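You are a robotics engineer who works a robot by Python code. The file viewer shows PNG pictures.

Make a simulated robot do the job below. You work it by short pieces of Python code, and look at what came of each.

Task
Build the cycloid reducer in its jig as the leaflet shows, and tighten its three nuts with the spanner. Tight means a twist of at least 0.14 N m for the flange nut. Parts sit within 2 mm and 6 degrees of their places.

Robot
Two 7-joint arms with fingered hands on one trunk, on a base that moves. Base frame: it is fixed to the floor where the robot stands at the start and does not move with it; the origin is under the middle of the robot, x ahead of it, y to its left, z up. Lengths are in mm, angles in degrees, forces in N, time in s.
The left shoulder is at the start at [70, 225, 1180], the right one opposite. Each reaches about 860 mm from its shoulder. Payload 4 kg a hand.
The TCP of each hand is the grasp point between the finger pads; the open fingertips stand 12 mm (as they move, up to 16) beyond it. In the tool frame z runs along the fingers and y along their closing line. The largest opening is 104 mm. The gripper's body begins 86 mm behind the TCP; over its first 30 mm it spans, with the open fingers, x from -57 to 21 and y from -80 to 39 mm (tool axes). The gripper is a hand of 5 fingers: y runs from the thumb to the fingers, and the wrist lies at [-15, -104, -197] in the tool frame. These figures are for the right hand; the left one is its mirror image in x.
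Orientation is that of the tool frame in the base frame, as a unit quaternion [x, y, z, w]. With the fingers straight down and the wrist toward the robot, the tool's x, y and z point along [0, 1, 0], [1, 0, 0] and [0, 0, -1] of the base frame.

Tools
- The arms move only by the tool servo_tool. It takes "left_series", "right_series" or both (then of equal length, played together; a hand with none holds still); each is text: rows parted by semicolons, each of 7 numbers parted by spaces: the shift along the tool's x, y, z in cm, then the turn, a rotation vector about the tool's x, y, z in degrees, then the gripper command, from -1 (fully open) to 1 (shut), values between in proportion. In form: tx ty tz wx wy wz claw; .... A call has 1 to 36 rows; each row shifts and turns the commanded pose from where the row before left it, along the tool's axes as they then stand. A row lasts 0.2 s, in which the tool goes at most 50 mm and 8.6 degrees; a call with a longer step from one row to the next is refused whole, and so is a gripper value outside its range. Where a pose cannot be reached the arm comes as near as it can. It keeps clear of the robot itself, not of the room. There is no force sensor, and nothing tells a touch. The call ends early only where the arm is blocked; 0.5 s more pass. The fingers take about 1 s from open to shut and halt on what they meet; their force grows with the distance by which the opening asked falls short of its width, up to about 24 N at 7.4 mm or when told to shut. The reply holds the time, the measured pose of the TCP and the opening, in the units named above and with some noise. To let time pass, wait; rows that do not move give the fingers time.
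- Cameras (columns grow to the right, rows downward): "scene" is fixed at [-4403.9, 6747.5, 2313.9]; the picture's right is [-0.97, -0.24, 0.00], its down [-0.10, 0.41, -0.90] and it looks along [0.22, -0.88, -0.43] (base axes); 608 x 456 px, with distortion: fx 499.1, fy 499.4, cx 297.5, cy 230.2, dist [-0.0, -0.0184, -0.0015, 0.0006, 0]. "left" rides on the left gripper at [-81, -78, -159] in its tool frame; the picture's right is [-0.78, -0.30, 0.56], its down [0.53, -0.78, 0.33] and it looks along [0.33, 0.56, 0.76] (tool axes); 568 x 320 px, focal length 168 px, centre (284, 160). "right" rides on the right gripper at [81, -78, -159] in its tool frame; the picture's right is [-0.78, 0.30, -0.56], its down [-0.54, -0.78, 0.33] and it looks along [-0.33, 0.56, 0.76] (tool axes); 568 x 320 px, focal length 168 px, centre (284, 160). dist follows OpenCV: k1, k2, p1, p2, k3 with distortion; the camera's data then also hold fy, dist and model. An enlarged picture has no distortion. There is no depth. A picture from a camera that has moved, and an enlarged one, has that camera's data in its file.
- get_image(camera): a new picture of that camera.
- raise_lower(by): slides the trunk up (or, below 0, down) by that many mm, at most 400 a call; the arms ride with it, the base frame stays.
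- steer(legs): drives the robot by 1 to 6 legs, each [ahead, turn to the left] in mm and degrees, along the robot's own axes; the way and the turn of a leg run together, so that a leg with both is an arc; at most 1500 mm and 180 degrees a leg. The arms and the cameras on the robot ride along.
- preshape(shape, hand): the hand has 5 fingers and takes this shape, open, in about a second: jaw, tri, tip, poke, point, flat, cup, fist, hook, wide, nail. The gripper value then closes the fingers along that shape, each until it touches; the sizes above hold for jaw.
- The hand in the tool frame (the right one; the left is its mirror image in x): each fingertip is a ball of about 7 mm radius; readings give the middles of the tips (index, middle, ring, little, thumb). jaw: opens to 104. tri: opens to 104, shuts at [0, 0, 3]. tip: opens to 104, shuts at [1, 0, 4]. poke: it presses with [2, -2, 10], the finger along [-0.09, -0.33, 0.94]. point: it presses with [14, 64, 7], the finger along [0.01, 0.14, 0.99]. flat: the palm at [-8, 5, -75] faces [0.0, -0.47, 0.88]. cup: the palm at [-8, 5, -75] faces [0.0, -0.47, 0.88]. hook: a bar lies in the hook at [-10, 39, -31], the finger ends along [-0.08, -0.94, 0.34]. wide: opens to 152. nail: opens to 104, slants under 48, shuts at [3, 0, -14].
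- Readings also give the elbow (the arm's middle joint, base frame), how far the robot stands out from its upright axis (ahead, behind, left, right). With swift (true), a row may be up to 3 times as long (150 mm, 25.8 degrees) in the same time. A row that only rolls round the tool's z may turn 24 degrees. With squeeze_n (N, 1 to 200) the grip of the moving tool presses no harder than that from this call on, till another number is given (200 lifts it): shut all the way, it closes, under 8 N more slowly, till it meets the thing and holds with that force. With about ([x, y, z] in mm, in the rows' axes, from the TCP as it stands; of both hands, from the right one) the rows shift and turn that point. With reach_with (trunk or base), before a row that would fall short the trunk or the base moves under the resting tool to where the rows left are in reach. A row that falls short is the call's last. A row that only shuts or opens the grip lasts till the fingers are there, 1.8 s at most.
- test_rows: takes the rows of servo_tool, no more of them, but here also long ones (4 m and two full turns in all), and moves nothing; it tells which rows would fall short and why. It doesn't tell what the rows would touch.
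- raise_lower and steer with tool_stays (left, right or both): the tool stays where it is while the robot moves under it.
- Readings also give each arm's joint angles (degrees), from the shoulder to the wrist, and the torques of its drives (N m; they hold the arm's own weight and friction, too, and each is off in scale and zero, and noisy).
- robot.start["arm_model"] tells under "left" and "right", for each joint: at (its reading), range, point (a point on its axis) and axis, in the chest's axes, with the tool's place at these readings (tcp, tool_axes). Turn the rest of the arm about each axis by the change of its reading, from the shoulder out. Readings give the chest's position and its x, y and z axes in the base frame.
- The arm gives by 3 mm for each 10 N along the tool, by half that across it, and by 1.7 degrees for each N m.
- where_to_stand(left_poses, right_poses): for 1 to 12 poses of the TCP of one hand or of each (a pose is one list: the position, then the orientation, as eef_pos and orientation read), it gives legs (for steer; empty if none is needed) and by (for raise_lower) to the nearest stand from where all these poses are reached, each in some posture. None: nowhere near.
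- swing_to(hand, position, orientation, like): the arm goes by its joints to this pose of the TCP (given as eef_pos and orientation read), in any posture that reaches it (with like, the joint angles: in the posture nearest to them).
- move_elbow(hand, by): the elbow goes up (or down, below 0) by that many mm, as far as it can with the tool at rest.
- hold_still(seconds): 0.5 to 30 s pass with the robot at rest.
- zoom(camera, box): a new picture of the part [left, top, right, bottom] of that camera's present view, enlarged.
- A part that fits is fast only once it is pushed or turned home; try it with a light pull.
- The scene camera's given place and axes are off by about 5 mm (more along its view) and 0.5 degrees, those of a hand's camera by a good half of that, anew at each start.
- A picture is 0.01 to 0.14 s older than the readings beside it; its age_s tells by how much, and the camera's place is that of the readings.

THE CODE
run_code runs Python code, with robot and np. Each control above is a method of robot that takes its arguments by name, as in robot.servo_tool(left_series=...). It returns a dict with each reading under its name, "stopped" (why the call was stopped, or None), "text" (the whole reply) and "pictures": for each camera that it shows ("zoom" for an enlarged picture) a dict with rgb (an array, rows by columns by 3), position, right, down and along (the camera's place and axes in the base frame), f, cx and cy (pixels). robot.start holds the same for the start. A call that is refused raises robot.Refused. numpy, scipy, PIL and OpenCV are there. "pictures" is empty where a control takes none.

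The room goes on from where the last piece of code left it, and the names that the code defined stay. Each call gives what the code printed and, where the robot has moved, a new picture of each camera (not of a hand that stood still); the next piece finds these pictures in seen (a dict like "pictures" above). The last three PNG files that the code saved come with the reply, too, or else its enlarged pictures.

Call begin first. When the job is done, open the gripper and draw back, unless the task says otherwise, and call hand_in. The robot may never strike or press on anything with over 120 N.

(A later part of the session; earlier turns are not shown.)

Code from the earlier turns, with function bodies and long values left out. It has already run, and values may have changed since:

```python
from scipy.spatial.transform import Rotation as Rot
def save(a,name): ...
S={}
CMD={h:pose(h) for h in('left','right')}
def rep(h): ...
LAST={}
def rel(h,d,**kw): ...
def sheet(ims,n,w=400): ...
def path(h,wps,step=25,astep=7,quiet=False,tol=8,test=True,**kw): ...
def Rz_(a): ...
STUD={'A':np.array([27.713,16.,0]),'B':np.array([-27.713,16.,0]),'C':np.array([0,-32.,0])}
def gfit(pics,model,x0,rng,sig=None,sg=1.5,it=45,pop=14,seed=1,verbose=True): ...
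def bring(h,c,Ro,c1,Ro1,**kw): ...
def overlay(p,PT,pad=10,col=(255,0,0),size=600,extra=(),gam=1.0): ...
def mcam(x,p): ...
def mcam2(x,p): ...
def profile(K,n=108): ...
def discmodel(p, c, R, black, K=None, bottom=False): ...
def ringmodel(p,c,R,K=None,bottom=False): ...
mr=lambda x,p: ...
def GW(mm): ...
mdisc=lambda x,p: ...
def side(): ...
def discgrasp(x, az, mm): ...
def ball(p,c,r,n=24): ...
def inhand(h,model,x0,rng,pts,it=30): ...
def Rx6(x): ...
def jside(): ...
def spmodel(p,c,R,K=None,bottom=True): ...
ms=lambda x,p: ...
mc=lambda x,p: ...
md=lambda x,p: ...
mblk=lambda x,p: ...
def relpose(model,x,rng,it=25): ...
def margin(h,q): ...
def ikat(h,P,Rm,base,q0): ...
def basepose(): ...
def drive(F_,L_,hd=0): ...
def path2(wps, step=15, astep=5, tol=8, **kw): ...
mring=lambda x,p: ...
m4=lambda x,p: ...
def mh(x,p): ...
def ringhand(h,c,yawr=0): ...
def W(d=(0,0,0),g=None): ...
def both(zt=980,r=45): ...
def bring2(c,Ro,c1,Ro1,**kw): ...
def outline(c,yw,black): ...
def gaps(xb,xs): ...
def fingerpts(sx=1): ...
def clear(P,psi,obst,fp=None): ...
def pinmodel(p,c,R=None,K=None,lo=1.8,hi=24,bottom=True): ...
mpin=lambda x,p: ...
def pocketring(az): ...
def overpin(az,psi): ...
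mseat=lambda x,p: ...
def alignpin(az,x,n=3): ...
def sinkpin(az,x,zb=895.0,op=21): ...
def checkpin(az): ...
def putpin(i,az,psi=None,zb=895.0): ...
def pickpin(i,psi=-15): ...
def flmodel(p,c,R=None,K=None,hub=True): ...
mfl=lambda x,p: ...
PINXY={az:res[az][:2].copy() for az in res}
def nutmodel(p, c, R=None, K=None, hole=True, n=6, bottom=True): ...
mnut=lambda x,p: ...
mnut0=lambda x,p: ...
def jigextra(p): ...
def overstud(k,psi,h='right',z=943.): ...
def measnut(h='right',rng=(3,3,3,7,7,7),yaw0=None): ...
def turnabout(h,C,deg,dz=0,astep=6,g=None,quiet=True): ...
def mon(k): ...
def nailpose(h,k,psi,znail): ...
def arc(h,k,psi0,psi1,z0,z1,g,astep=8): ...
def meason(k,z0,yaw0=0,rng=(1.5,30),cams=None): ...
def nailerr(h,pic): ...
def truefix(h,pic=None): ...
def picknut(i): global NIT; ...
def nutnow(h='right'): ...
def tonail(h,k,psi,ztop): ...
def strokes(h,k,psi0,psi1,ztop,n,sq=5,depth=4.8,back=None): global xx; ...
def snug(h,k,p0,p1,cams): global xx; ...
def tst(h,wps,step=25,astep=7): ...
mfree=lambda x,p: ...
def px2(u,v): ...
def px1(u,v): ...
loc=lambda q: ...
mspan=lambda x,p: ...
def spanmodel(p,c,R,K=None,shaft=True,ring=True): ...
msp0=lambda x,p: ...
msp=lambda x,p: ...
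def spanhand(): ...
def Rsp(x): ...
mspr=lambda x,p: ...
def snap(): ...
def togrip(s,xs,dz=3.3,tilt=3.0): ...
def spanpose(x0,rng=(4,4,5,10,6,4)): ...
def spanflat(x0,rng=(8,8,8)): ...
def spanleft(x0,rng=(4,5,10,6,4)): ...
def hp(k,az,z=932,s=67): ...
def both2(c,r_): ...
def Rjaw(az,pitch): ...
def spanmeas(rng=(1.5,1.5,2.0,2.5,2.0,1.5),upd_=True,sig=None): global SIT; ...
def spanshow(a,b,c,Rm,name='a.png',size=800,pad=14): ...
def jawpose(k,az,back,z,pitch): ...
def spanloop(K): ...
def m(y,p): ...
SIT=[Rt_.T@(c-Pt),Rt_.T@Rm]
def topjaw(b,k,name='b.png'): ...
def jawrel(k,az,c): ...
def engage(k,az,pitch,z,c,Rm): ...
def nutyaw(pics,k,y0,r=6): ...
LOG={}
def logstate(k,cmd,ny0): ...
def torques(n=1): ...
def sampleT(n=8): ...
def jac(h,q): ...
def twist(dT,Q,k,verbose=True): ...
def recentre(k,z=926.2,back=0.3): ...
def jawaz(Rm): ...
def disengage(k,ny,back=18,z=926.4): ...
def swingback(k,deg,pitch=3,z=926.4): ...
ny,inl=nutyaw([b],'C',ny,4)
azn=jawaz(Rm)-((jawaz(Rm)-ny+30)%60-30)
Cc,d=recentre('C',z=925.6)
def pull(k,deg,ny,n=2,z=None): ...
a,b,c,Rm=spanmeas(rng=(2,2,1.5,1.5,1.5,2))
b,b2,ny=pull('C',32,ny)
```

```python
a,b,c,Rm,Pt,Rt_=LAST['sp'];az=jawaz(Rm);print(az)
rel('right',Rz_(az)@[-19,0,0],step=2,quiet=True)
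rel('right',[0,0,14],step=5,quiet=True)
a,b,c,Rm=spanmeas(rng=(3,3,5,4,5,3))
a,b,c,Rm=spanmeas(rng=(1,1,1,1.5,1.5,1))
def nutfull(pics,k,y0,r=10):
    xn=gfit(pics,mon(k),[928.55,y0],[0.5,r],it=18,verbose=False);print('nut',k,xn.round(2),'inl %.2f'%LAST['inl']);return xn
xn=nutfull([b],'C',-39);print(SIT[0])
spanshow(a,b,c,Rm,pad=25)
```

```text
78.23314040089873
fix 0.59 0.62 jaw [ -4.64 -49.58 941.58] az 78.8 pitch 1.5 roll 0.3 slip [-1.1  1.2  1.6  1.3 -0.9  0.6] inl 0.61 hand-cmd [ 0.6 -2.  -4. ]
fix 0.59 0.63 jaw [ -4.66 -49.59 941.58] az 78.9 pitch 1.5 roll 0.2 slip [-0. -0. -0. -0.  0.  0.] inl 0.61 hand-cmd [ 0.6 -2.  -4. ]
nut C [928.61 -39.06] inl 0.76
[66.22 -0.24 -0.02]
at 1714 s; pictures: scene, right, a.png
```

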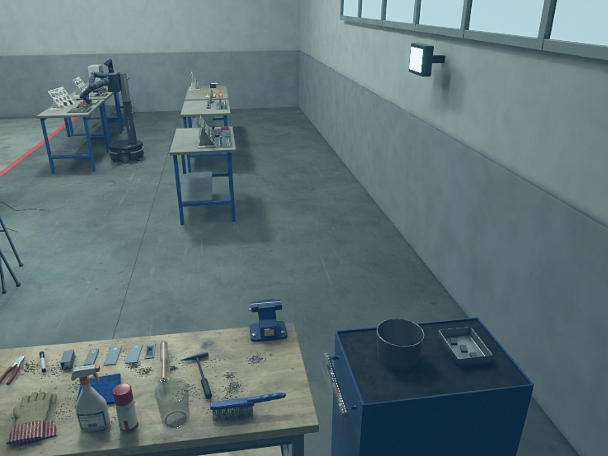

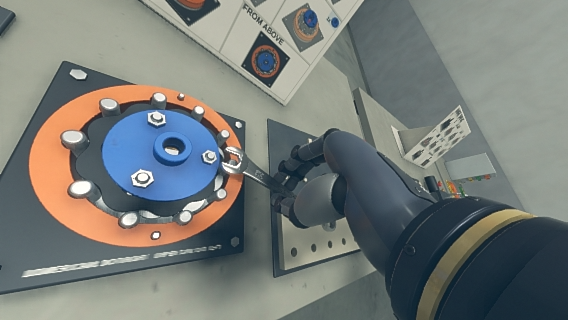

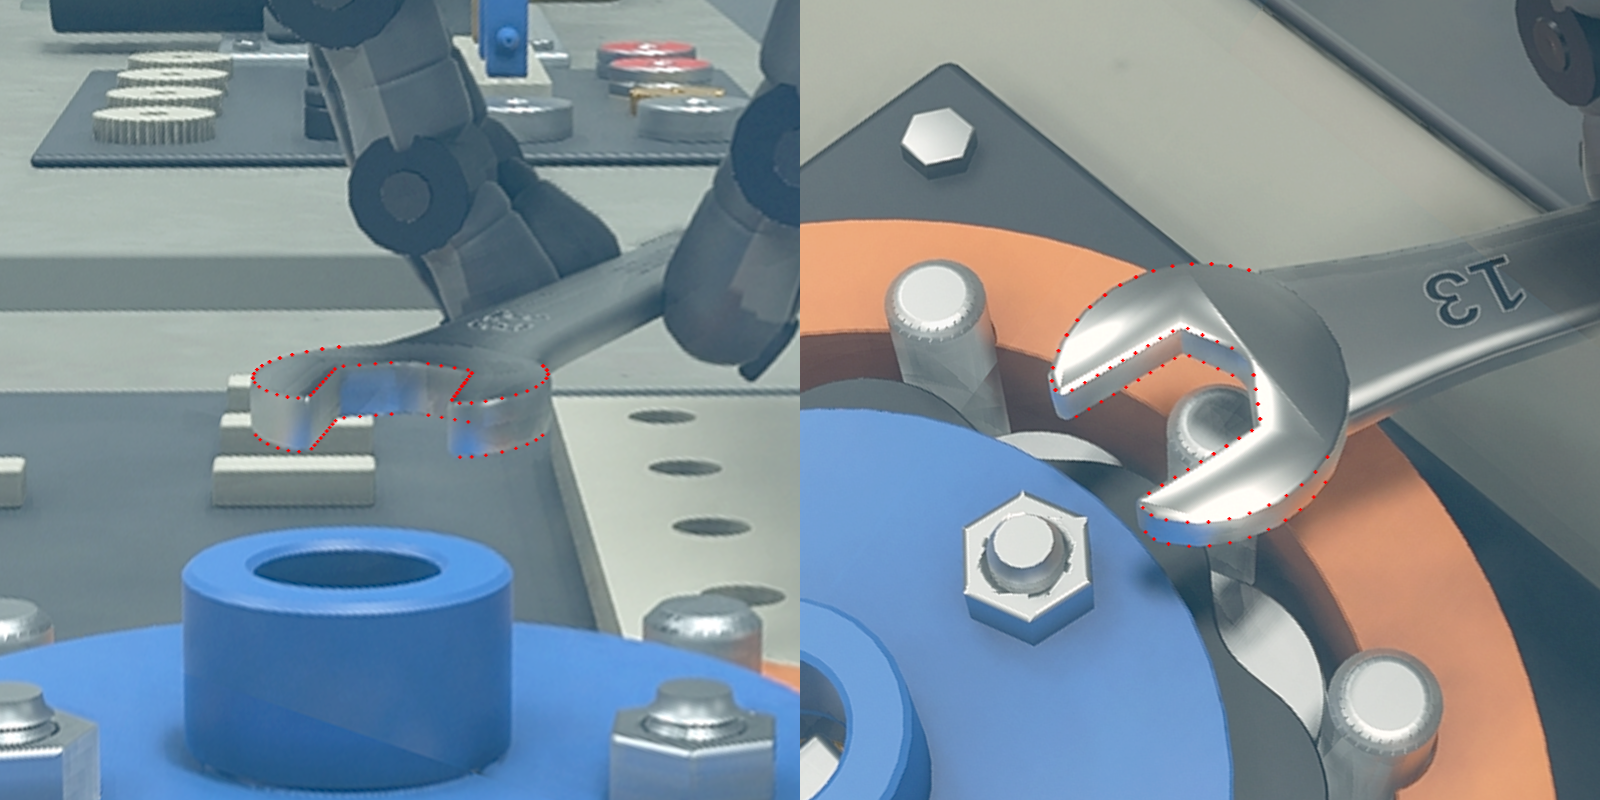

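```python
ny=xn[1];azn=ny+120
c1,R1=jawpose('C',azn,18,927,3);bring('right',c,Rm,c1,R1,step=4,astep=3,quiet=True)
a,b,c,Rm=spanmeas(rng=(1,1,.6,1,.6,1))
a,b,c,Rm=engage('C',azn,3,925.7,c,Rm);topjaw(b,'C','a.png')
assert abs(jawrel('C',azn,c)[0])<1.8 and c[2]<927.3
b,b2,ny=pull('C',20,ny)
topjaw(b,'C')
```

```text
fix 0.59 0.64 jaw [ -2.83 -50.44 927.15] az 81.0 pitch 3.1 roll 0.1 slip [-0.  -0.1 -0.1 -0.1  0.1 -0. ] inl 0.52 hand-cmd [ 0.8 -2.7 -3.5]
fix 0.61 0.61 jaw [ -2.09 -46.48 924.62] az 80.9 pitch 3.8 roll -1.1 slip [ 0.5 -0.5 -1.1 -1.3  0.7 -0.1] inl 0.43 hand-cmd [ 0.6 -2.3 -3.4]
   along -14.63 side -0.22
fix 0.61 0.60 jaw [ -0.82 -41.44 923.97] az 80.8 pitch 3.9 roll -1.1 slip [ 0.2 -0.  -0.2  0.1  0.1 -0. ] inl 0.44 hand-cmd [ 1.  -2.8 -4.3]
   along -9.46 side -0.68
fix 0.60 0.66 jaw [ -0.04 -32.51 926.14] az 80.1 pitch 3.4 roll -0.6 slip [ 0.4 -0.1  0.8  0.6 -0.5 -0.6] inl 0.45 hand-cmd [ 0.7 -2.7 -3.9]
   along -0.50 side -0.04
fix 0.59 0.67 jaw [  0.18 -32.31 926.45] az 61.8 pitch 3.2 roll -1.1 slip [-1.   1.2 -0.4 -0.1  0.1  1.8] inl 0.48 hand-cmd [ 1.9 -3.8 -3.6]
fix 0.59 0.68 jaw [  0.22 -32.4  926.37] az 63.3 pitch 3.0 roll -1.1 slip [ 1.6 -1.3  0.7 -0.2 -0.5 -2.1] inl 0.50 hand-cmd [ 0.5 -2.7 -4. ]
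== nut C: -39.1 -> loaded -51.3, free -53.4 (inl 0.39); spanner-nut loaded -6.9 free -3.3
  force [-3.77  1.25  1.02] twist 0.230 +-0.041 | pure push 3.43 N = 0.226 Nm res [ 0.08 -0.79  0.18 -0.45  0.06  0.03 -0.03]
  force [-2.98  1.39  0.38] twist 0.234 +-0.041 | pure push 3.11 N = 0.205 Nm res [-0.05 -0.31  0.01 -0.06  0.    0.01 -0.  ]
at 1726 s; pictures: scene, right, a.png, b.png
```

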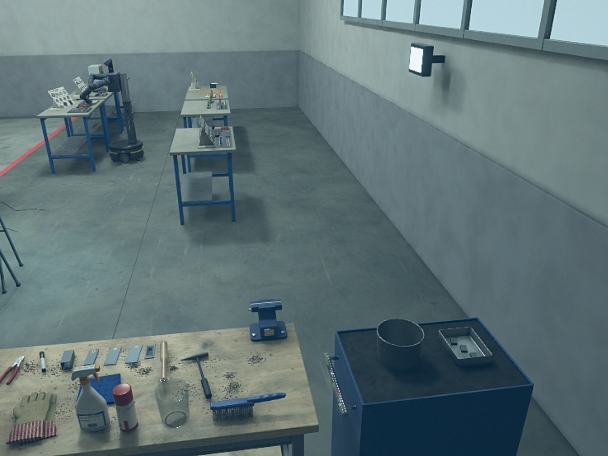

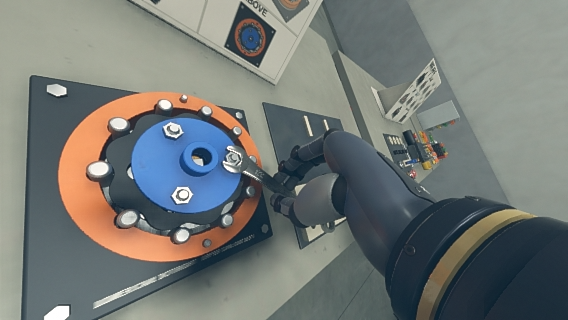

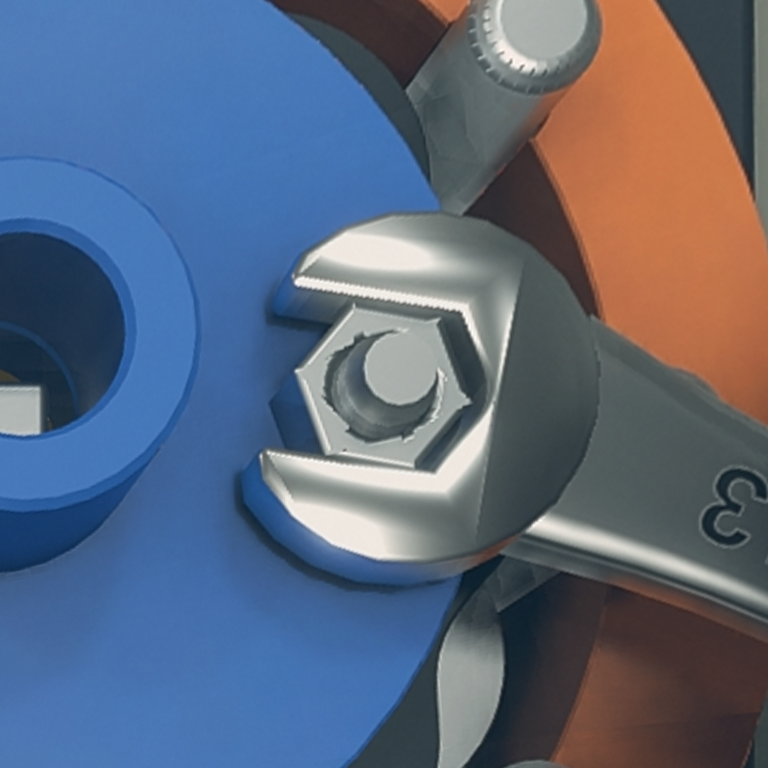

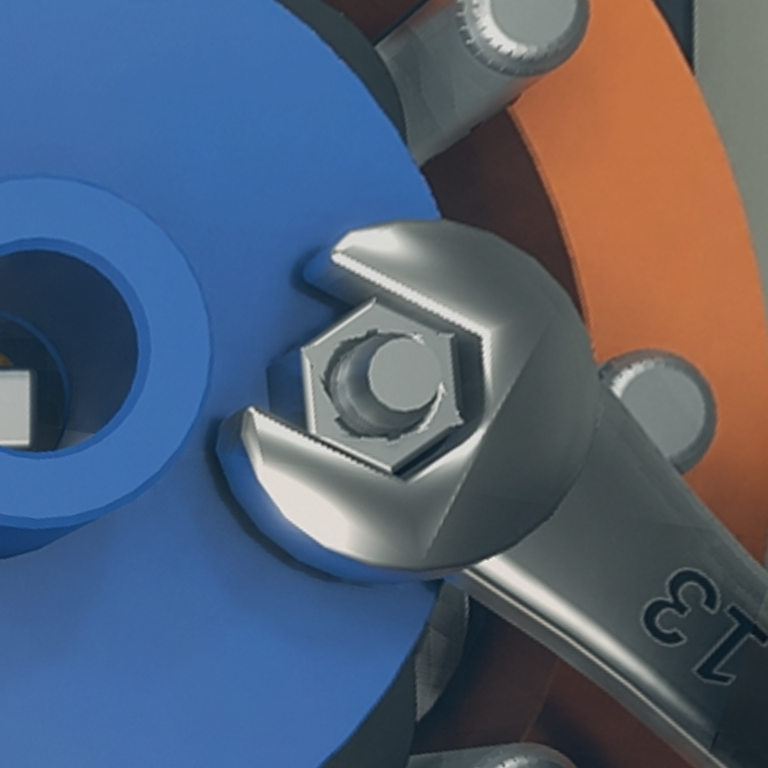

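```python
def pull(k,deg,ny,n=2,z=None,bo=5.0):
    Cc,d=recentre(k,z=LAST['sp'][2][2] if z is None else z);P,Rm=CMD['right'];N=int(np.ceil(deg/1.5));w=[]
    for i in range(1,N+1):
        Rz=Rz_(-deg*i/N);w.append((Cc+Rz@(P+d*min(1,i/3)-Cc),Rz@Rm,1))
    path('right',w,quiet=True);Tp=np.array(S['right_joint torques']);T1,Q1=sampleT(n)
    a,b,c,Rm_=spanmeas(rng=(2,2,1.5,2,1.5,3));az1=jawaz(Rm_)
    Cc=STUD[k]+CMD['right'][0]-LAST['sp'][4]
    turnabout('right',Cc,bo,astep=1.2);T00=S['right_joint torques'];T0,Q0=sampleT(2);T0=np.vstack([T0,[T00]])
    a,b2,c,Rm_=spanmeas(rng=(2,2,1.5,2,1.5,3));az2=jawaz(Rm_)
    ny2=az1+3.2-60*np.round((az1+3.2-(ny-deg+5))/60)
    print('== nut %s: %.1f -> about %.1f; spanner loaded %.1f free %.1f'%(k,ny,ny2,az1,az2))
    tp=twist(Tp-T0.mean(0),Q1,k);tr=twist(T1.mean(0)-T0.mean(0),Q1,k)
    LOG.setdefault(k+'pull',[]).append((ny2,tp,tr));return b,b2,ny2
def offnut(k,ny,up=14):
    a,b,c,Rm,Pt,Rt_=LAST['sp'];az=jawaz(Rm)
    rel('right',Rz_(az)@[-19,0,0],step=2,quiet=True)
    a,b,c,Rm=spanmeas(rng=(2,2,2,2,2,3));assert jawrel(k,az,c)[0]<-16
    rel('right',[0,0,up],step=5,quiet=True)
    a,b,c,Rm=spanmeas(rng=(2,2,3,3,3,2))
    xn=nutfull([b] if k=='C' else [a,b],k,ny);return a,b,c,Rm,xn[1]
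b,b2,ny=pull('C',14,-54.5);topjaw(b,'C')
a,b,c,Rm,nyC=offnut('C',ny)
spanshow(a,b,c,Rm,pad=25)
```

```text
fix 0.60 0.69 jaw [  0.15 -32.26 926.49] az 51.5 pitch 3.2 roll -1.1 slip [-1.1  1.6 -0.3  0.2  0.3  2. ] inl 0.50 hand-cmd [ 2.  -4.3 -3.8]
fix 0.62 0.71 jaw [  0.17 -32.3  926.47] az 53.1 pitch 3.9 roll -0.8 slip [ 1.5 -2.  -1.1  0.4  1.  -3.2] inl 0.53 hand-cmd [ 0.4 -2.3 -3. ]
== nut C: -54.5 -> about -65.3; spanner loaded 51.5 free 53.1
  force [-2.87  2.2  -0.88] twist 0.299 +-0.042 | pure push 3.95 N = 0.263 Nm res [-0.28 -0.82 -0.24  0.24 -0.05  0.03  0.03]
  force [-3.57  2.23  0.69] twist 0.326 +-0.042 | pure push 3.85 N = 0.256 Nm res [-0.11 -0.4  -0.09  0.06 -0.02  0.01  0.01]
fix 0.58 0.63 jaw [-12.49 -45.87 927.34] az 55.8 pitch 2.3 roll -2.4 slip [-1.6  1.4  0.7 -1.7 -1.6  2.5] inl 0.48 hand-cmd [ 0.7 -2.2 -2.9]
fix 0.58 0.65 jaw [-14.31 -43.78 945.93] az 56.6 pitch 0.9 roll -4.5 slip [-1.3  2.4  3.9 -2.1 -1.5  0.8] inl 0.59 hand-cmd [ 0.2 -2.5 -2.2]
nut C [928.5  -64.21] inl 0.67
at 1735 s; pictures: scene, right, b.png, a.png
```

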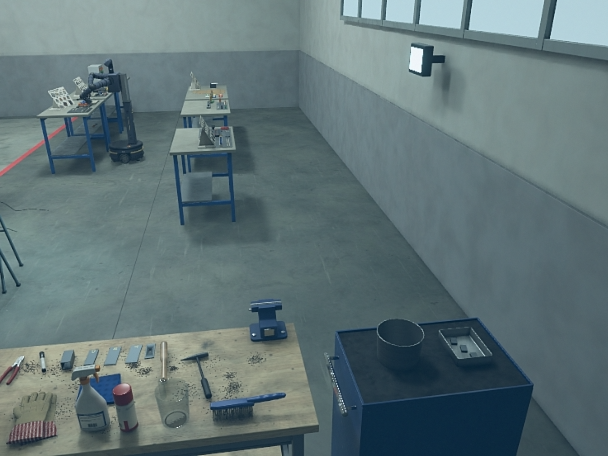

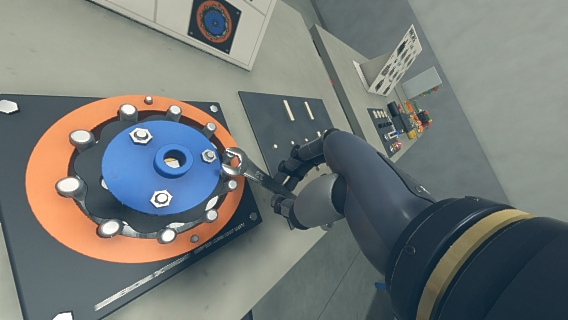

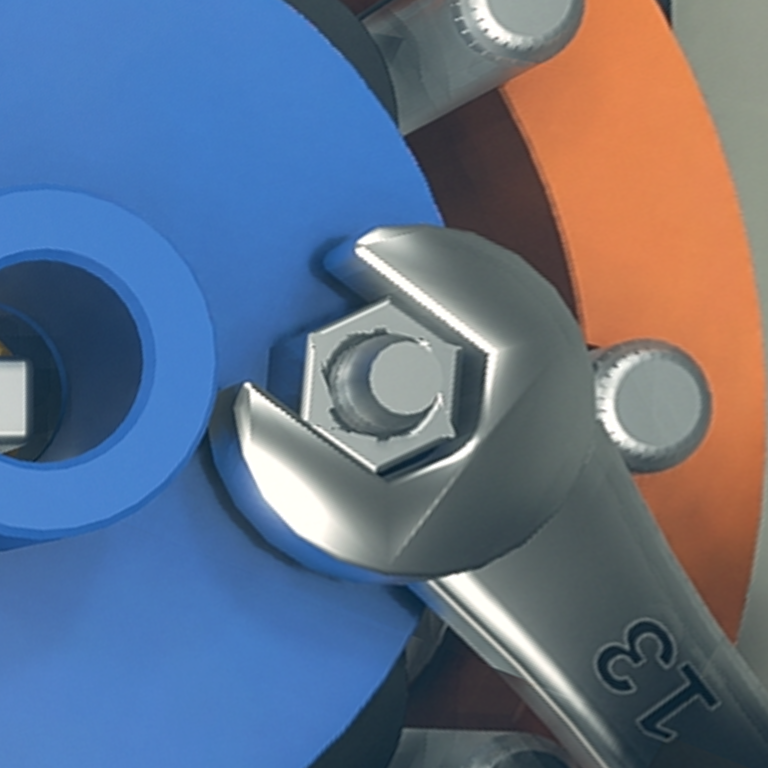

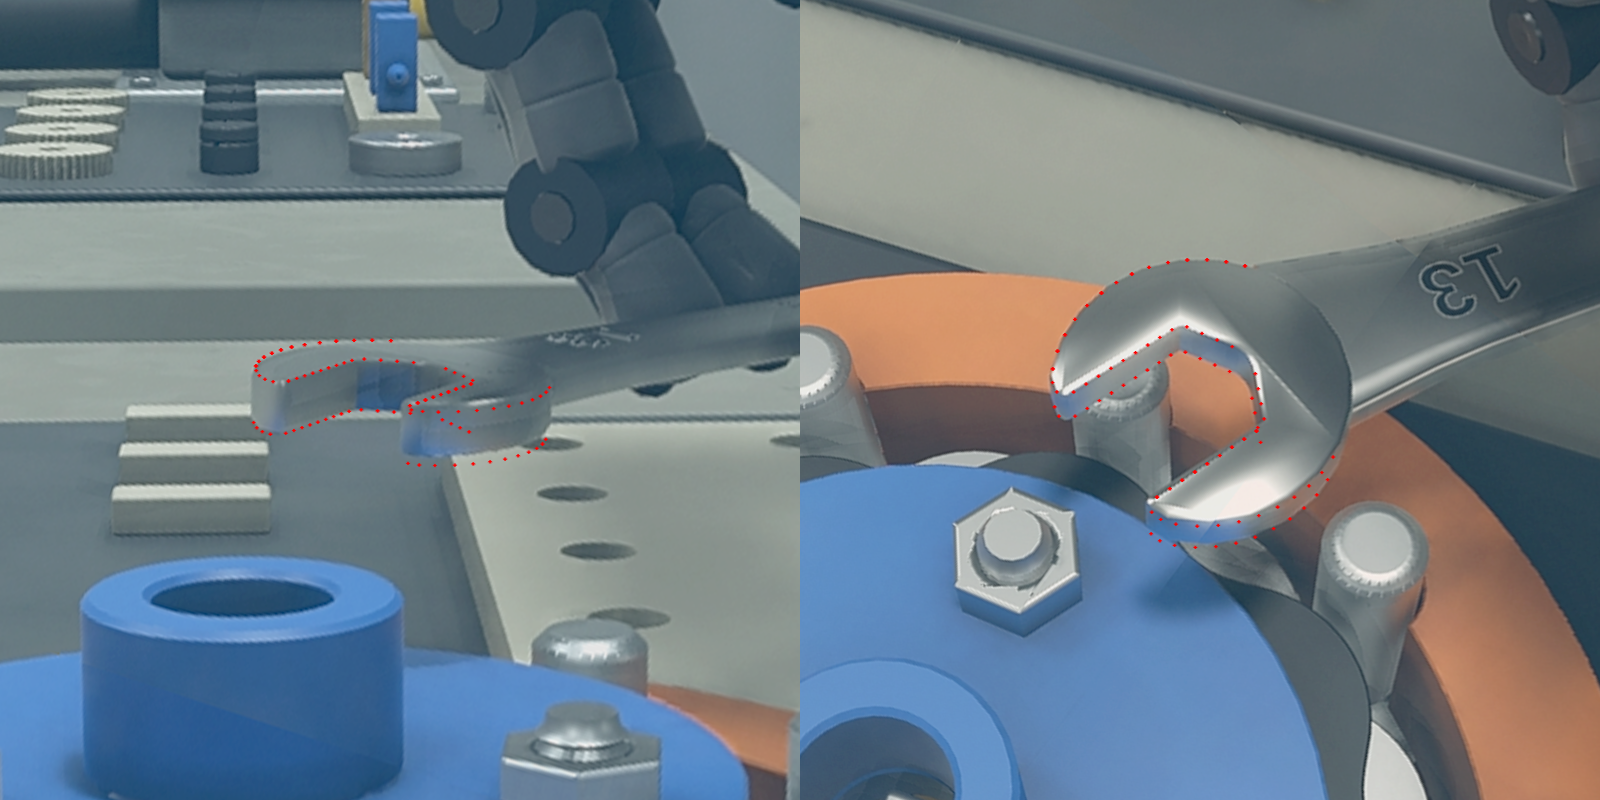

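```python
a,b,c,Rm=spanmeas(rng=(1.5,1.5,2,4,3,1.5))
a,b,c,Rm=spanmeas(rng=(1,1,1,2,1.5,1))
print('jaw in tool',SIT[0],'shaft at grip',SIT[0]+SIT[1]@Rz_(165)@[66,0,0],np.array(S['right_fingertips'])[[0,1,4]].tolist())
save(sheet([overlay(q,spanmodel(q,c,Rm),pad=6,size=900,gam=.7) for q in(a,b)],2,900),'a.png')
```

```text
fix 0.58 0.67 jaw [-14.3  -43.87 946.22] az 56.6 pitch 0.2 roll -2.0 slip [ 0.  -0.1  0.3  2.5 -0.7 -0.1] inl 0.64 hand-cmd [ 0.2 -2.5 -2.2]
fix 0.58 0.67 jaw [-14.29 -43.88 946.21] az 56.6 pitch 0.1 roll -2.0 slip [ 0. -0. -0. -0. -0.  0.] inl 0.64 hand-cmd [ 0.2 -2.5 -2.2]
jaw in tool [65.9  -2.57 -3.35] shaft at grip [ 0.23 -2.34  3.28] [[9.4, 11.5, 3.8], [-8.3, 10.1, 4.0], [1.2, -12.9, 2.5]]
at 1735 s; pictures: a.png
```

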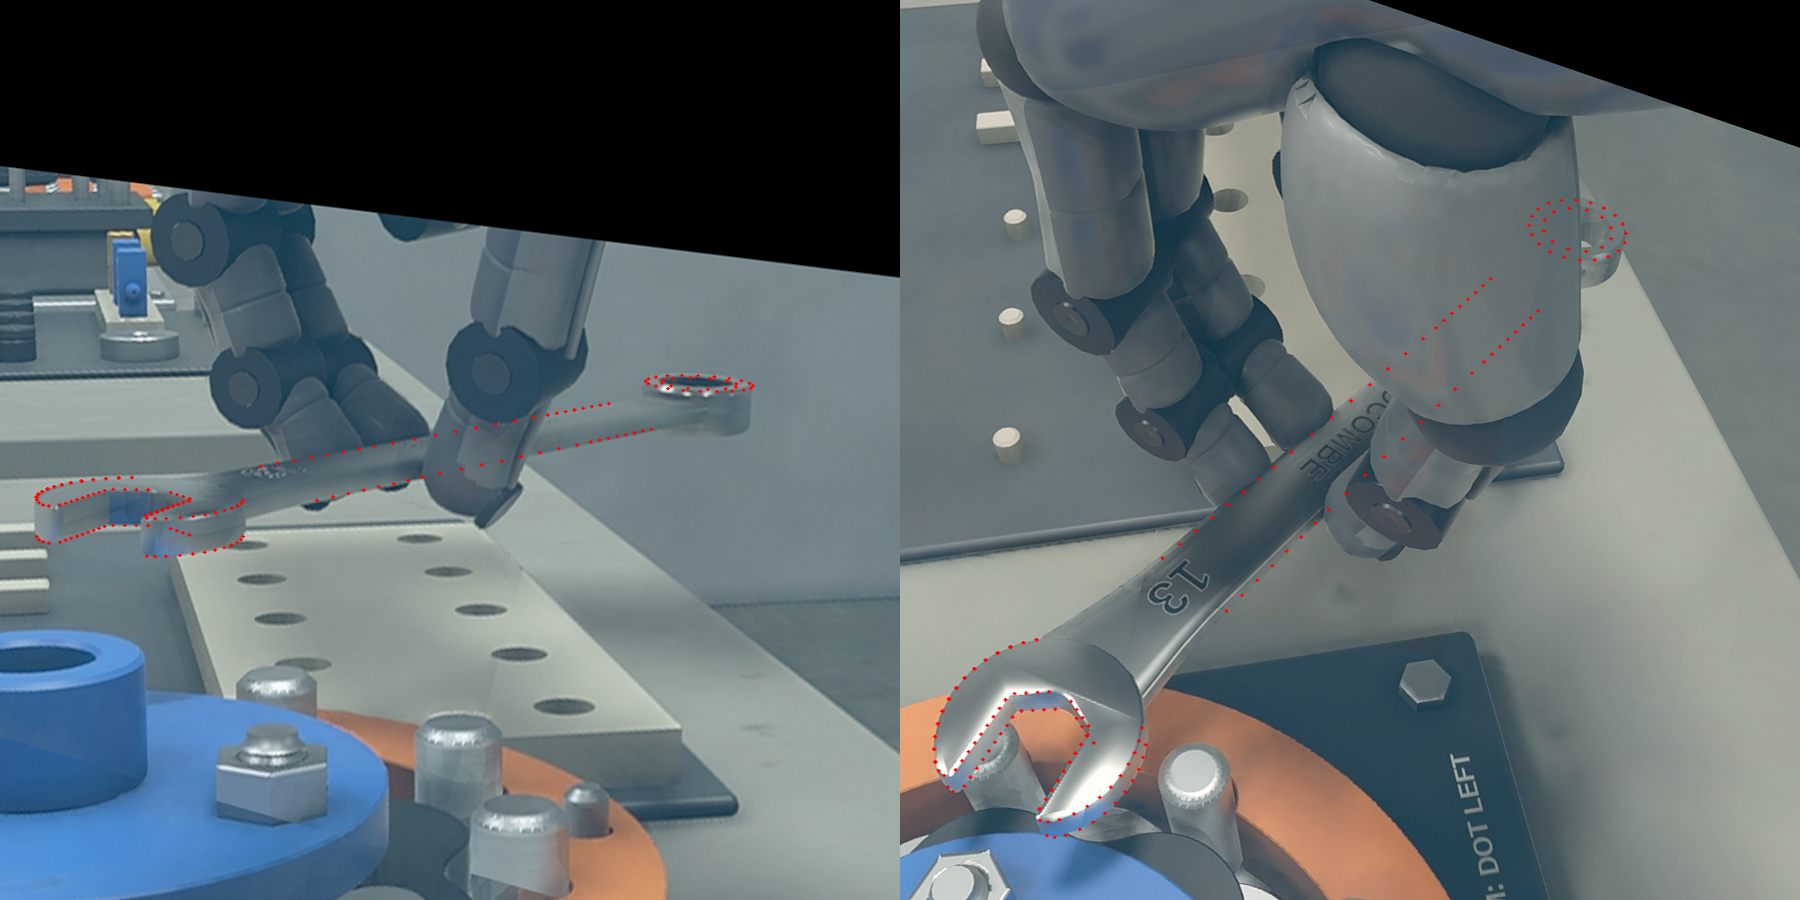

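```python
def fingermodel():
    P=[];r=[]
    for ch,rr in(([(9,12,3.7),(9,22,-9),(8,30,-33)],7.8),([(-8.4,11.5,4),(-8.5,23,-9),(-8.5,32,-33)],7.8),([(1,-12.7,2.5),(0,-24,-17),(0,-37,-45)],9)):
        for u,v in zip(ch[:-1],ch[1:]):
            for t in np.linspace(0,1,6):P.append(np.array(u)*(1-t)+np.array(v)*t);r.append(rr)
    for q in[(9,17,10.3),(12,17,9.8),(-8.4,16.5,10.5),(1,-18,10.7),(4,-18,10.2),(-2,-18,10.2)]:P.append(np.array(q,float));r.append(2.5)
    return np.array(P),np.array(r)
FM=fingermodel()
OBS=[(np.array([*xy,0]),6,921.3,'pin%d'%az) for az,xy in PINXY.items()]+[(STUD[k],7.6,928.7,'nut'+k) for k in STUD]+[(STUD[k],4,931.9,'stud'+k) for k in STUD]+[(np.zeros(3),14,938.1,'hub'),(np.zeros(3),44,922.3,'flange'),(np.zeros(3),78,911.1,'ring')]+[(np.array([s*70.2,0,0]),3,917.4,'dowel') for s in(-1,1)]
def handfor(c1,R1):
    Rh=R1@SIT[1].T;return c1-Rh@SIT[0],Rh
def fclear(c1,R1):
    P,Rh=handfor(c1,R1);X=P+FM[0]@Rh.T;best=(99,'')
    for c_,rr,zt,nm in OBS:
        dh=np.maximum(np.linalg.norm(X[:,:2]-c_[:2],axis=1)-rr,0);dz=np.maximum(X[:,2]-zt,0);d=(np.hypot(dh,dz)-FM[1]).min()
        if d<best[0]:best=(round(float(d),1),nm)
    return best
for k,hs in(('B',range(250,170,-10)),('A',range(340,255,-10))):
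    for p in(5,8):print(k,p,[(h_,fclear(*jawpose(k,h_-165,0.3,926.8,p))) for h_ in hs])
print([fclear(*jawpose('B',82,bk,926.8,8)) for bk in(0,6,12,18,24,30)],[fclear(*jawpose('A',132,bk,926.8,8)) for bk in(0,6,12,18,24,30)])
hw=lambda k,h_,bk,z,p=8:handfor(*jawpose(k,h_-165,bk,z,p))
print(tst('right',[hw('B',247,30,950),hw('B',247,0,927),hw('B',215,0,927),hw('B',180,0,927),hw('B',180,20,927)]))
for h_ in(320,335,345):print(h_,tst('right',[hw('A',270,30,960),hw('A',297,25,950),hw('A',297,0,927),hw('A',275,0,927),hw('A',275,19,927),hw('A',305,19,927),hw('A',h_,19,927),hw('A',h_,0,927)]))
```

```text
B 5 [(250, (0.8, 'pin234')), (240, (0.8, 'pin234')), (230, (8.2, 'pin198')), (220, (4.9, 'pin198')), (210, (5.3, 'pin198')), (200, (8.6, 'pin198')), (190, (9.7, 'dowel')), (180, (10.3, 'dowel'))]
B 8 [(250, (4.0, 'pin234')), (240, (4.0, 'pin234')), (230, (9.7, 'pin234')), (220, (7.2, 'pin198')), (210, (7.4, 'pin198')), (200, (9.9, 'pin198')), (190, (12.0, 'dowel')), (180, (12.3, 'dowel'))]
A 5 [(340, (12.3, 'ring')), (330, (9.9, 'dowel')), (320, (10.0, 'pin342')), (310, (8.7, 'pin342')), (300, (3.3, 'pin306')), (290, (0.5, 'pin306')), (280, (2.3, 'pin306')), (270, (2.5, 'pin306')), (260, (-0.5, 'flange'))]
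A 8 [(340, (15.0, 'ring')), (330, (12.2, 'dowel')), (320, (11.8, 'pin342')), (310, (10.5, 'pin342')), (300, (5.3, 'pin306')), (290, (3.5, 'pin306')), (280, (5.5, 'pin306')), (270, (4.7, 'flange')), (260, (1.4, 'nutC'))]
[(4.0, 'pin234'), (3.7, 'pin234'), (3.7, 'pin234'), (5.7, 'pin234'), (9.1, 'pin234'), (13.5, 'pin234')] [(3.7, 'pin306'), (5.8, 'pin306'), (10.1, 'pin306'), (14.2, 'ring'), (16.5, 'ring'), (20.2, 'ring')]
(17, 'every row is in reach')
320 (27, 'every row is in reach')
335 (29, 'every row is in reach')
345 (30, 'right hand would fall short: row 28, 29 (row 28: joint 7 at its end (1 is at the shoulder); short by 5.0 mm and 4.0 degrees; another posture of the arm reaches the last pose; with reach_with the robot looks for a place f')
at 1735 s; pictures: scene
```

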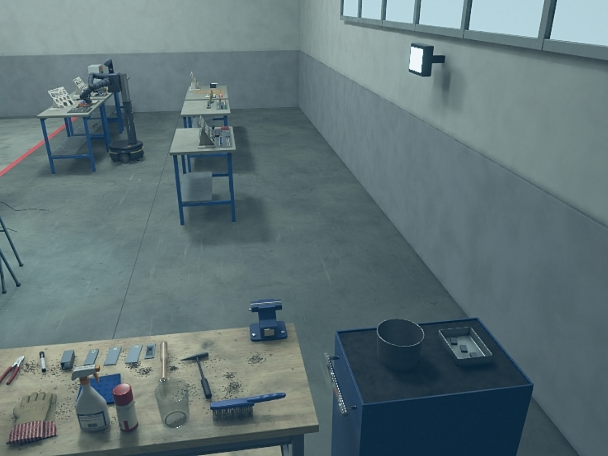

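```python
rel('left',[0,35,8],step=12,quiet=True)
nyB=21.9;azn=nyB+60
c1,R1=jawpose('B',azn,30,948,8);bring('right',c,Rm,c1,R1,step=8,astep=4)
a,b,c,Rm=spanmeas(rng=(1.5,1.5,2.5,3,2.5,1.5))
c1,R1=jawpose('B',azn,25,929,8);bring('right',c,Rm,c1,R1,step=4,astep=3,quiet=True)
a,b,c,Rm=spanmeas(rng=(1.5,1.5,1.5,2,1.5,1.5));print(jawrel('B',azn,c),fclear(c,Rm))
nyB=nutfull([a,b],'B',nyB,5)[1];azn=nyB+60
spanshow(a,b,c,Rm,pad=25)
```

```text
right P [-56.4 -74.9 958.5] yaw -23.0 err [ 0.3 -3.1 -3.7] [-0.2 -0.2 -0.1] open 13.3 q [100, 10, -119, 112, -117, 95, -57]
fix 0.60 0.66 jaw [-30.4  -14.88 944.14] az 80.3 pitch 9.5 roll 0.9 slip [ 2.1 -1.2 -1.5  1.1  1.1 -1.3] inl 0.53 hand-cmd [ 0.3 -2.2 -4. ]
fix 0.60 0.66 jaw [-31.2   -9.77 929.29] az 81.8 pitch 8.2 roll -0.0 slip [-0.   0.  -0.  -0.4  0.1 -0.1] inl 0.57 hand-cmd [ 0.6 -3.1 -3.4]
[-26.01  -0.18 929.29] (12.3, 'pin234')
nut B [928.86  22.14] inl 0.79
at 1739 s; pictures: scene, right, left, a.png
```

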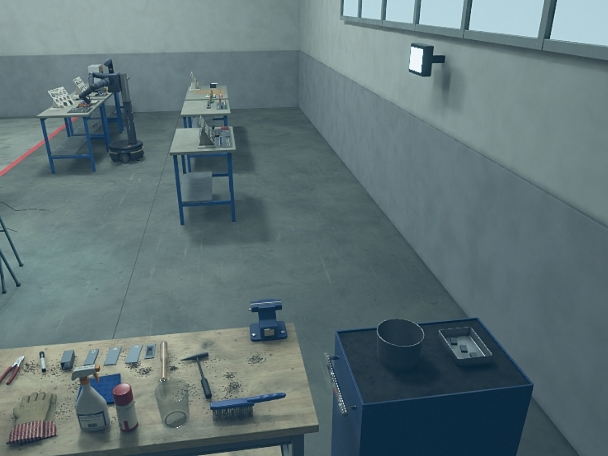

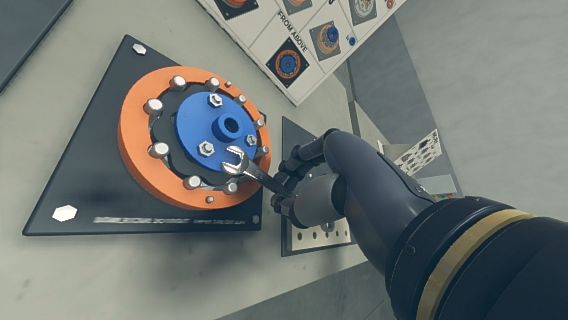

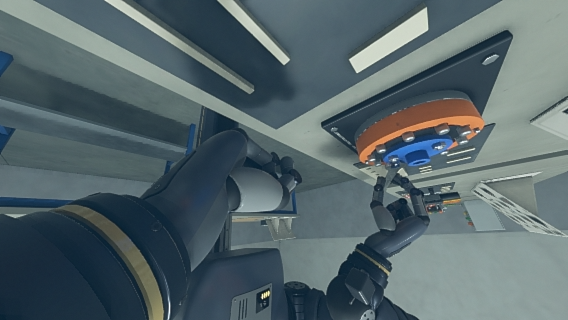

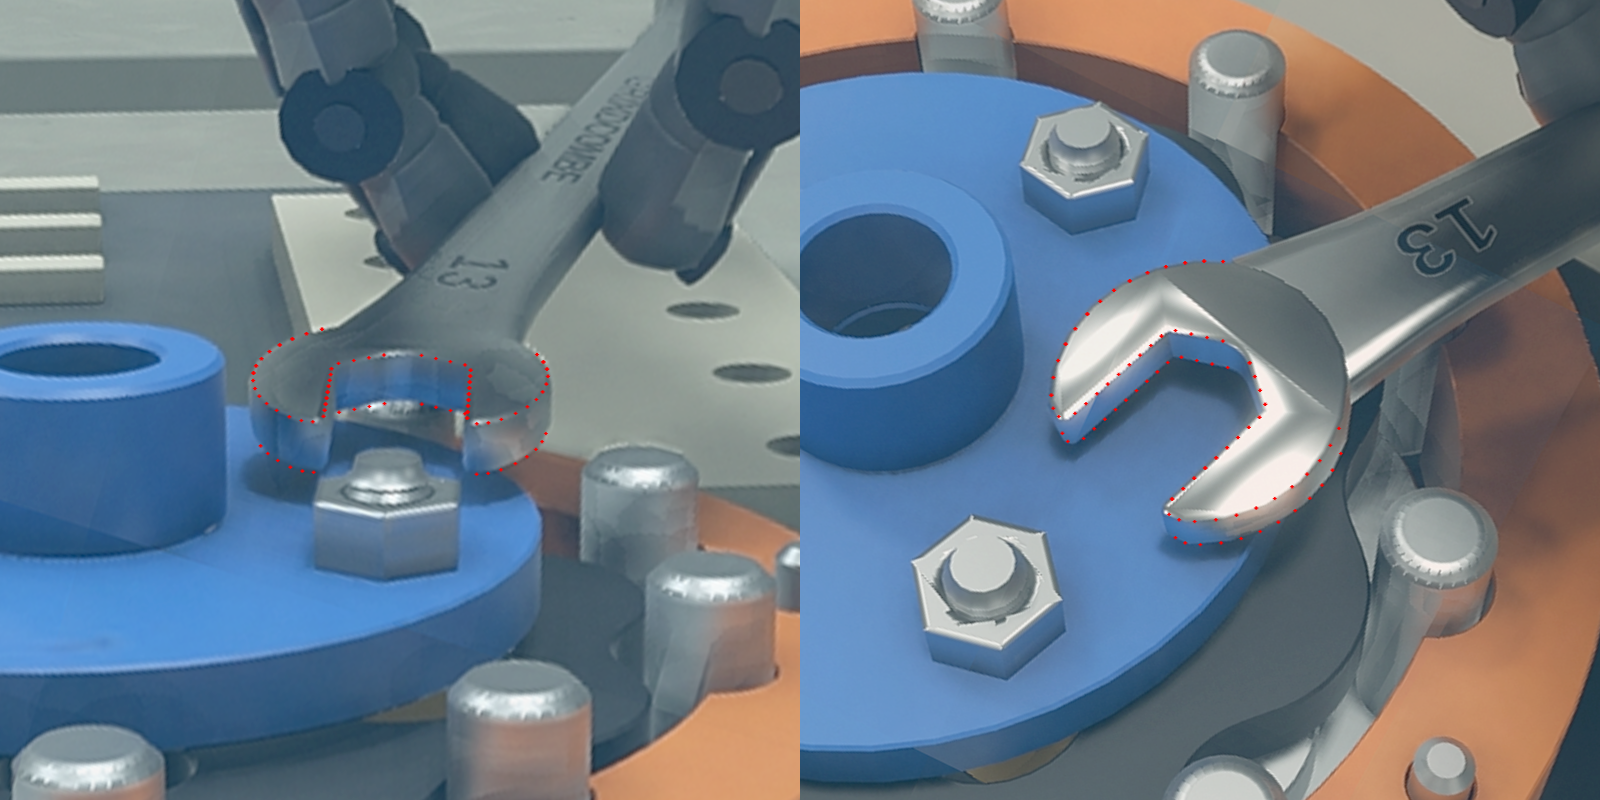

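```python
a,b,c,Rm=engage('B',azn,8,926.7,c,Rm);print(fclear(c,Rm))
spanshow(a,b,c,Rm,pad=18)
```

```text
fix 0.59 0.63 jaw [-28.99   1.63 927.13] az 82.1 pitch 8.0 roll -0.5 slip [ 0.   0.1  0.1 -0.2  0.  -0. ] inl 0.53 hand-cmd [ 1.3 -3.1 -3.2]
   along -14.42 side -0.70
fix 0.61 0.63 jaw [-29.93   1.95 926.41] az 82.2 pitch 8.0 roll 0.1 slip [ 0.  -0.  -0.   0.1 -0.   0. ] inl 0.54 hand-cmd [ 1.1 -2.7 -3.5]
   along -14.22 side 0.28
fix 0.60 0.63 jaw [-28.88   6.12 926.37] az 82.6 pitch 7.8 roll 0.6 slip [-0.4  0.1  0.2  0.4 -0.2  0.4] inl 0.53 hand-cmd [ 1.5 -3.8 -3.8]
   along -9.94 side -0.19
fix 0.58 0.60 jaw [-27.7   15.68 926.59] az 82.2 pitch 8.2 roll 0.7 slip [ 0.3 -0.5 -0.5  0.1  0.4 -0.4] inl 0.49 hand-cmd [ 1.2 -3.1 -3.3]
   along -0.31 side -0.06
(4.2, 'pin234')
at 1745 s; pictures: scene, right, a.png
```

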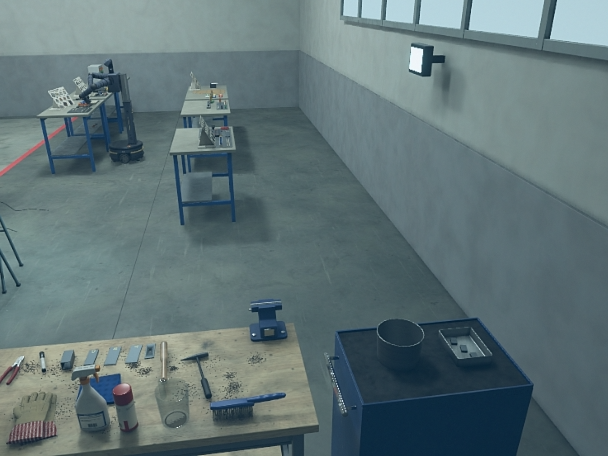

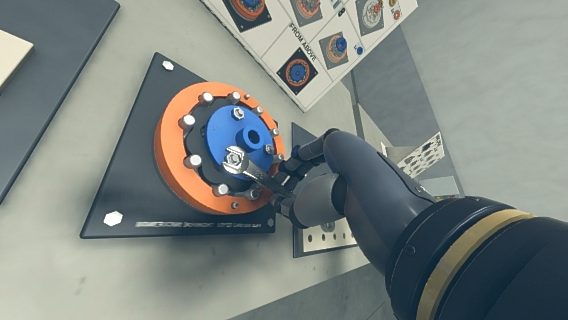

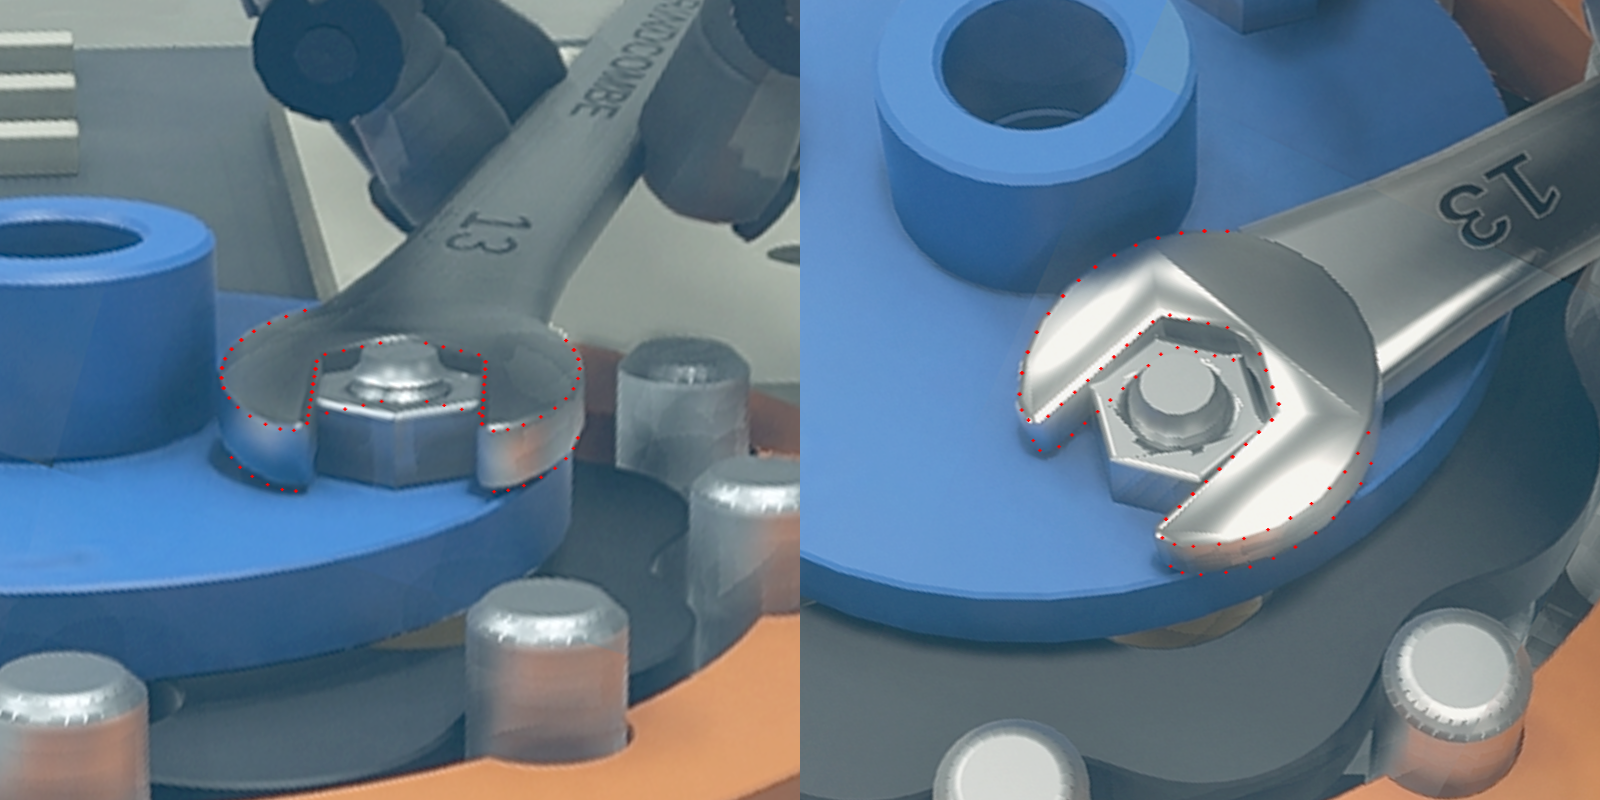

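```python
b,b2,ny=pull('B',36,nyB,bo=4);print(fclear(*LAST['sp'][2:4]))
spanshow(*LAST['sp'][:4],pad=18,size=600)
assert abs(LAST['sp'][2][2]-926.6)<1.5
b,b2,ny=pull('B',35,ny,bo=4.5);rep('right')
spanshow(*LAST['sp'][:4],pad=18,size=600,name='b.png')
```

```text
fix 0.61 0.64 jaw [-27.66  15.81 926.72] az 46.9 pitch 8.0 roll 0.4 slip [ 0.5  0.4  0.2 -0.1 -0.2  0.4] inl 0.59 hand-cmd [ 1.1 -3.7 -3.4]
fix 0.61 0.62 jaw [-27.58  15.89 927.26] az 50.4 pitch 7.7 roll 1.0 slip [-0.3  0.   0.3  0.7 -0.3 -0.1] inl 0.61 hand-cmd [ 1.2 -3.3 -3.1]
== nut B: 22.1 -> about -9.9; spanner loaded 46.9 free 50.4
  force [-1.39  0.3  -0.35] twist 0.054 +-0.042 | pure push 1.35 N = 0.088 Nm res [ 0.21 -0.46 -0.23  0.24 -0.02 -0.    0.02]
  force [-1.68  0.22  0.2 ] twist 0.066 +-0.042 | pure push 1.27 N = 0.083 Nm res [-0.05 -0.23 -0.07  0.09 -0.01  0.01  0.01]
(7.0, 'pin198')
fix 0.60 0.68 jaw [-27.9   15.95 927.77] az 15.0 pitch 7.4 roll 0.4 slip [ 0.3 -1.5  0.  -0.7 -0.1 -0.6] inl 0.66 hand-cmd [ 0.9 -2.  -2.8]
fix 0.60 0.71 jaw [-28.67  15.75 927.21] az 19.2 pitch 8.3 roll 0.3 slip [-0.5 -0.1 -0.8 -0.1  0.8 -0.4] inl 0.65 hand-cmd [ 0.7 -2.2 -2.4]
== nut B: -9.9 -> about -41.8; spanner loaded 15.0 free 19.2
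  force [-1.26  1.82 -0.34] twist 0.193 +-0.042 | pure push 2.35 N = 0.155 Nm res [-0.15 -0.26 -0.   -0.07 -0.01  0.01  0.  ]
  force [-1.8   1.64 -0.3 ] twist 0.175 +-0.042 | pure push 2.31 N = 0.153 Nm res [ 0.14  0.02 -0.01 -0.07  0.01 -0.   -0.01]
right P [-93.5  10.  941.1] yaw -83.7 err [ 0.4 -2.5 -1.3] [-0.3 -0.1 -0.2] open 13.0 q [86, -8, -106, 77, -89, 115, -16]
at 1762 s; pictures: scene, right, a.png, b.png
```

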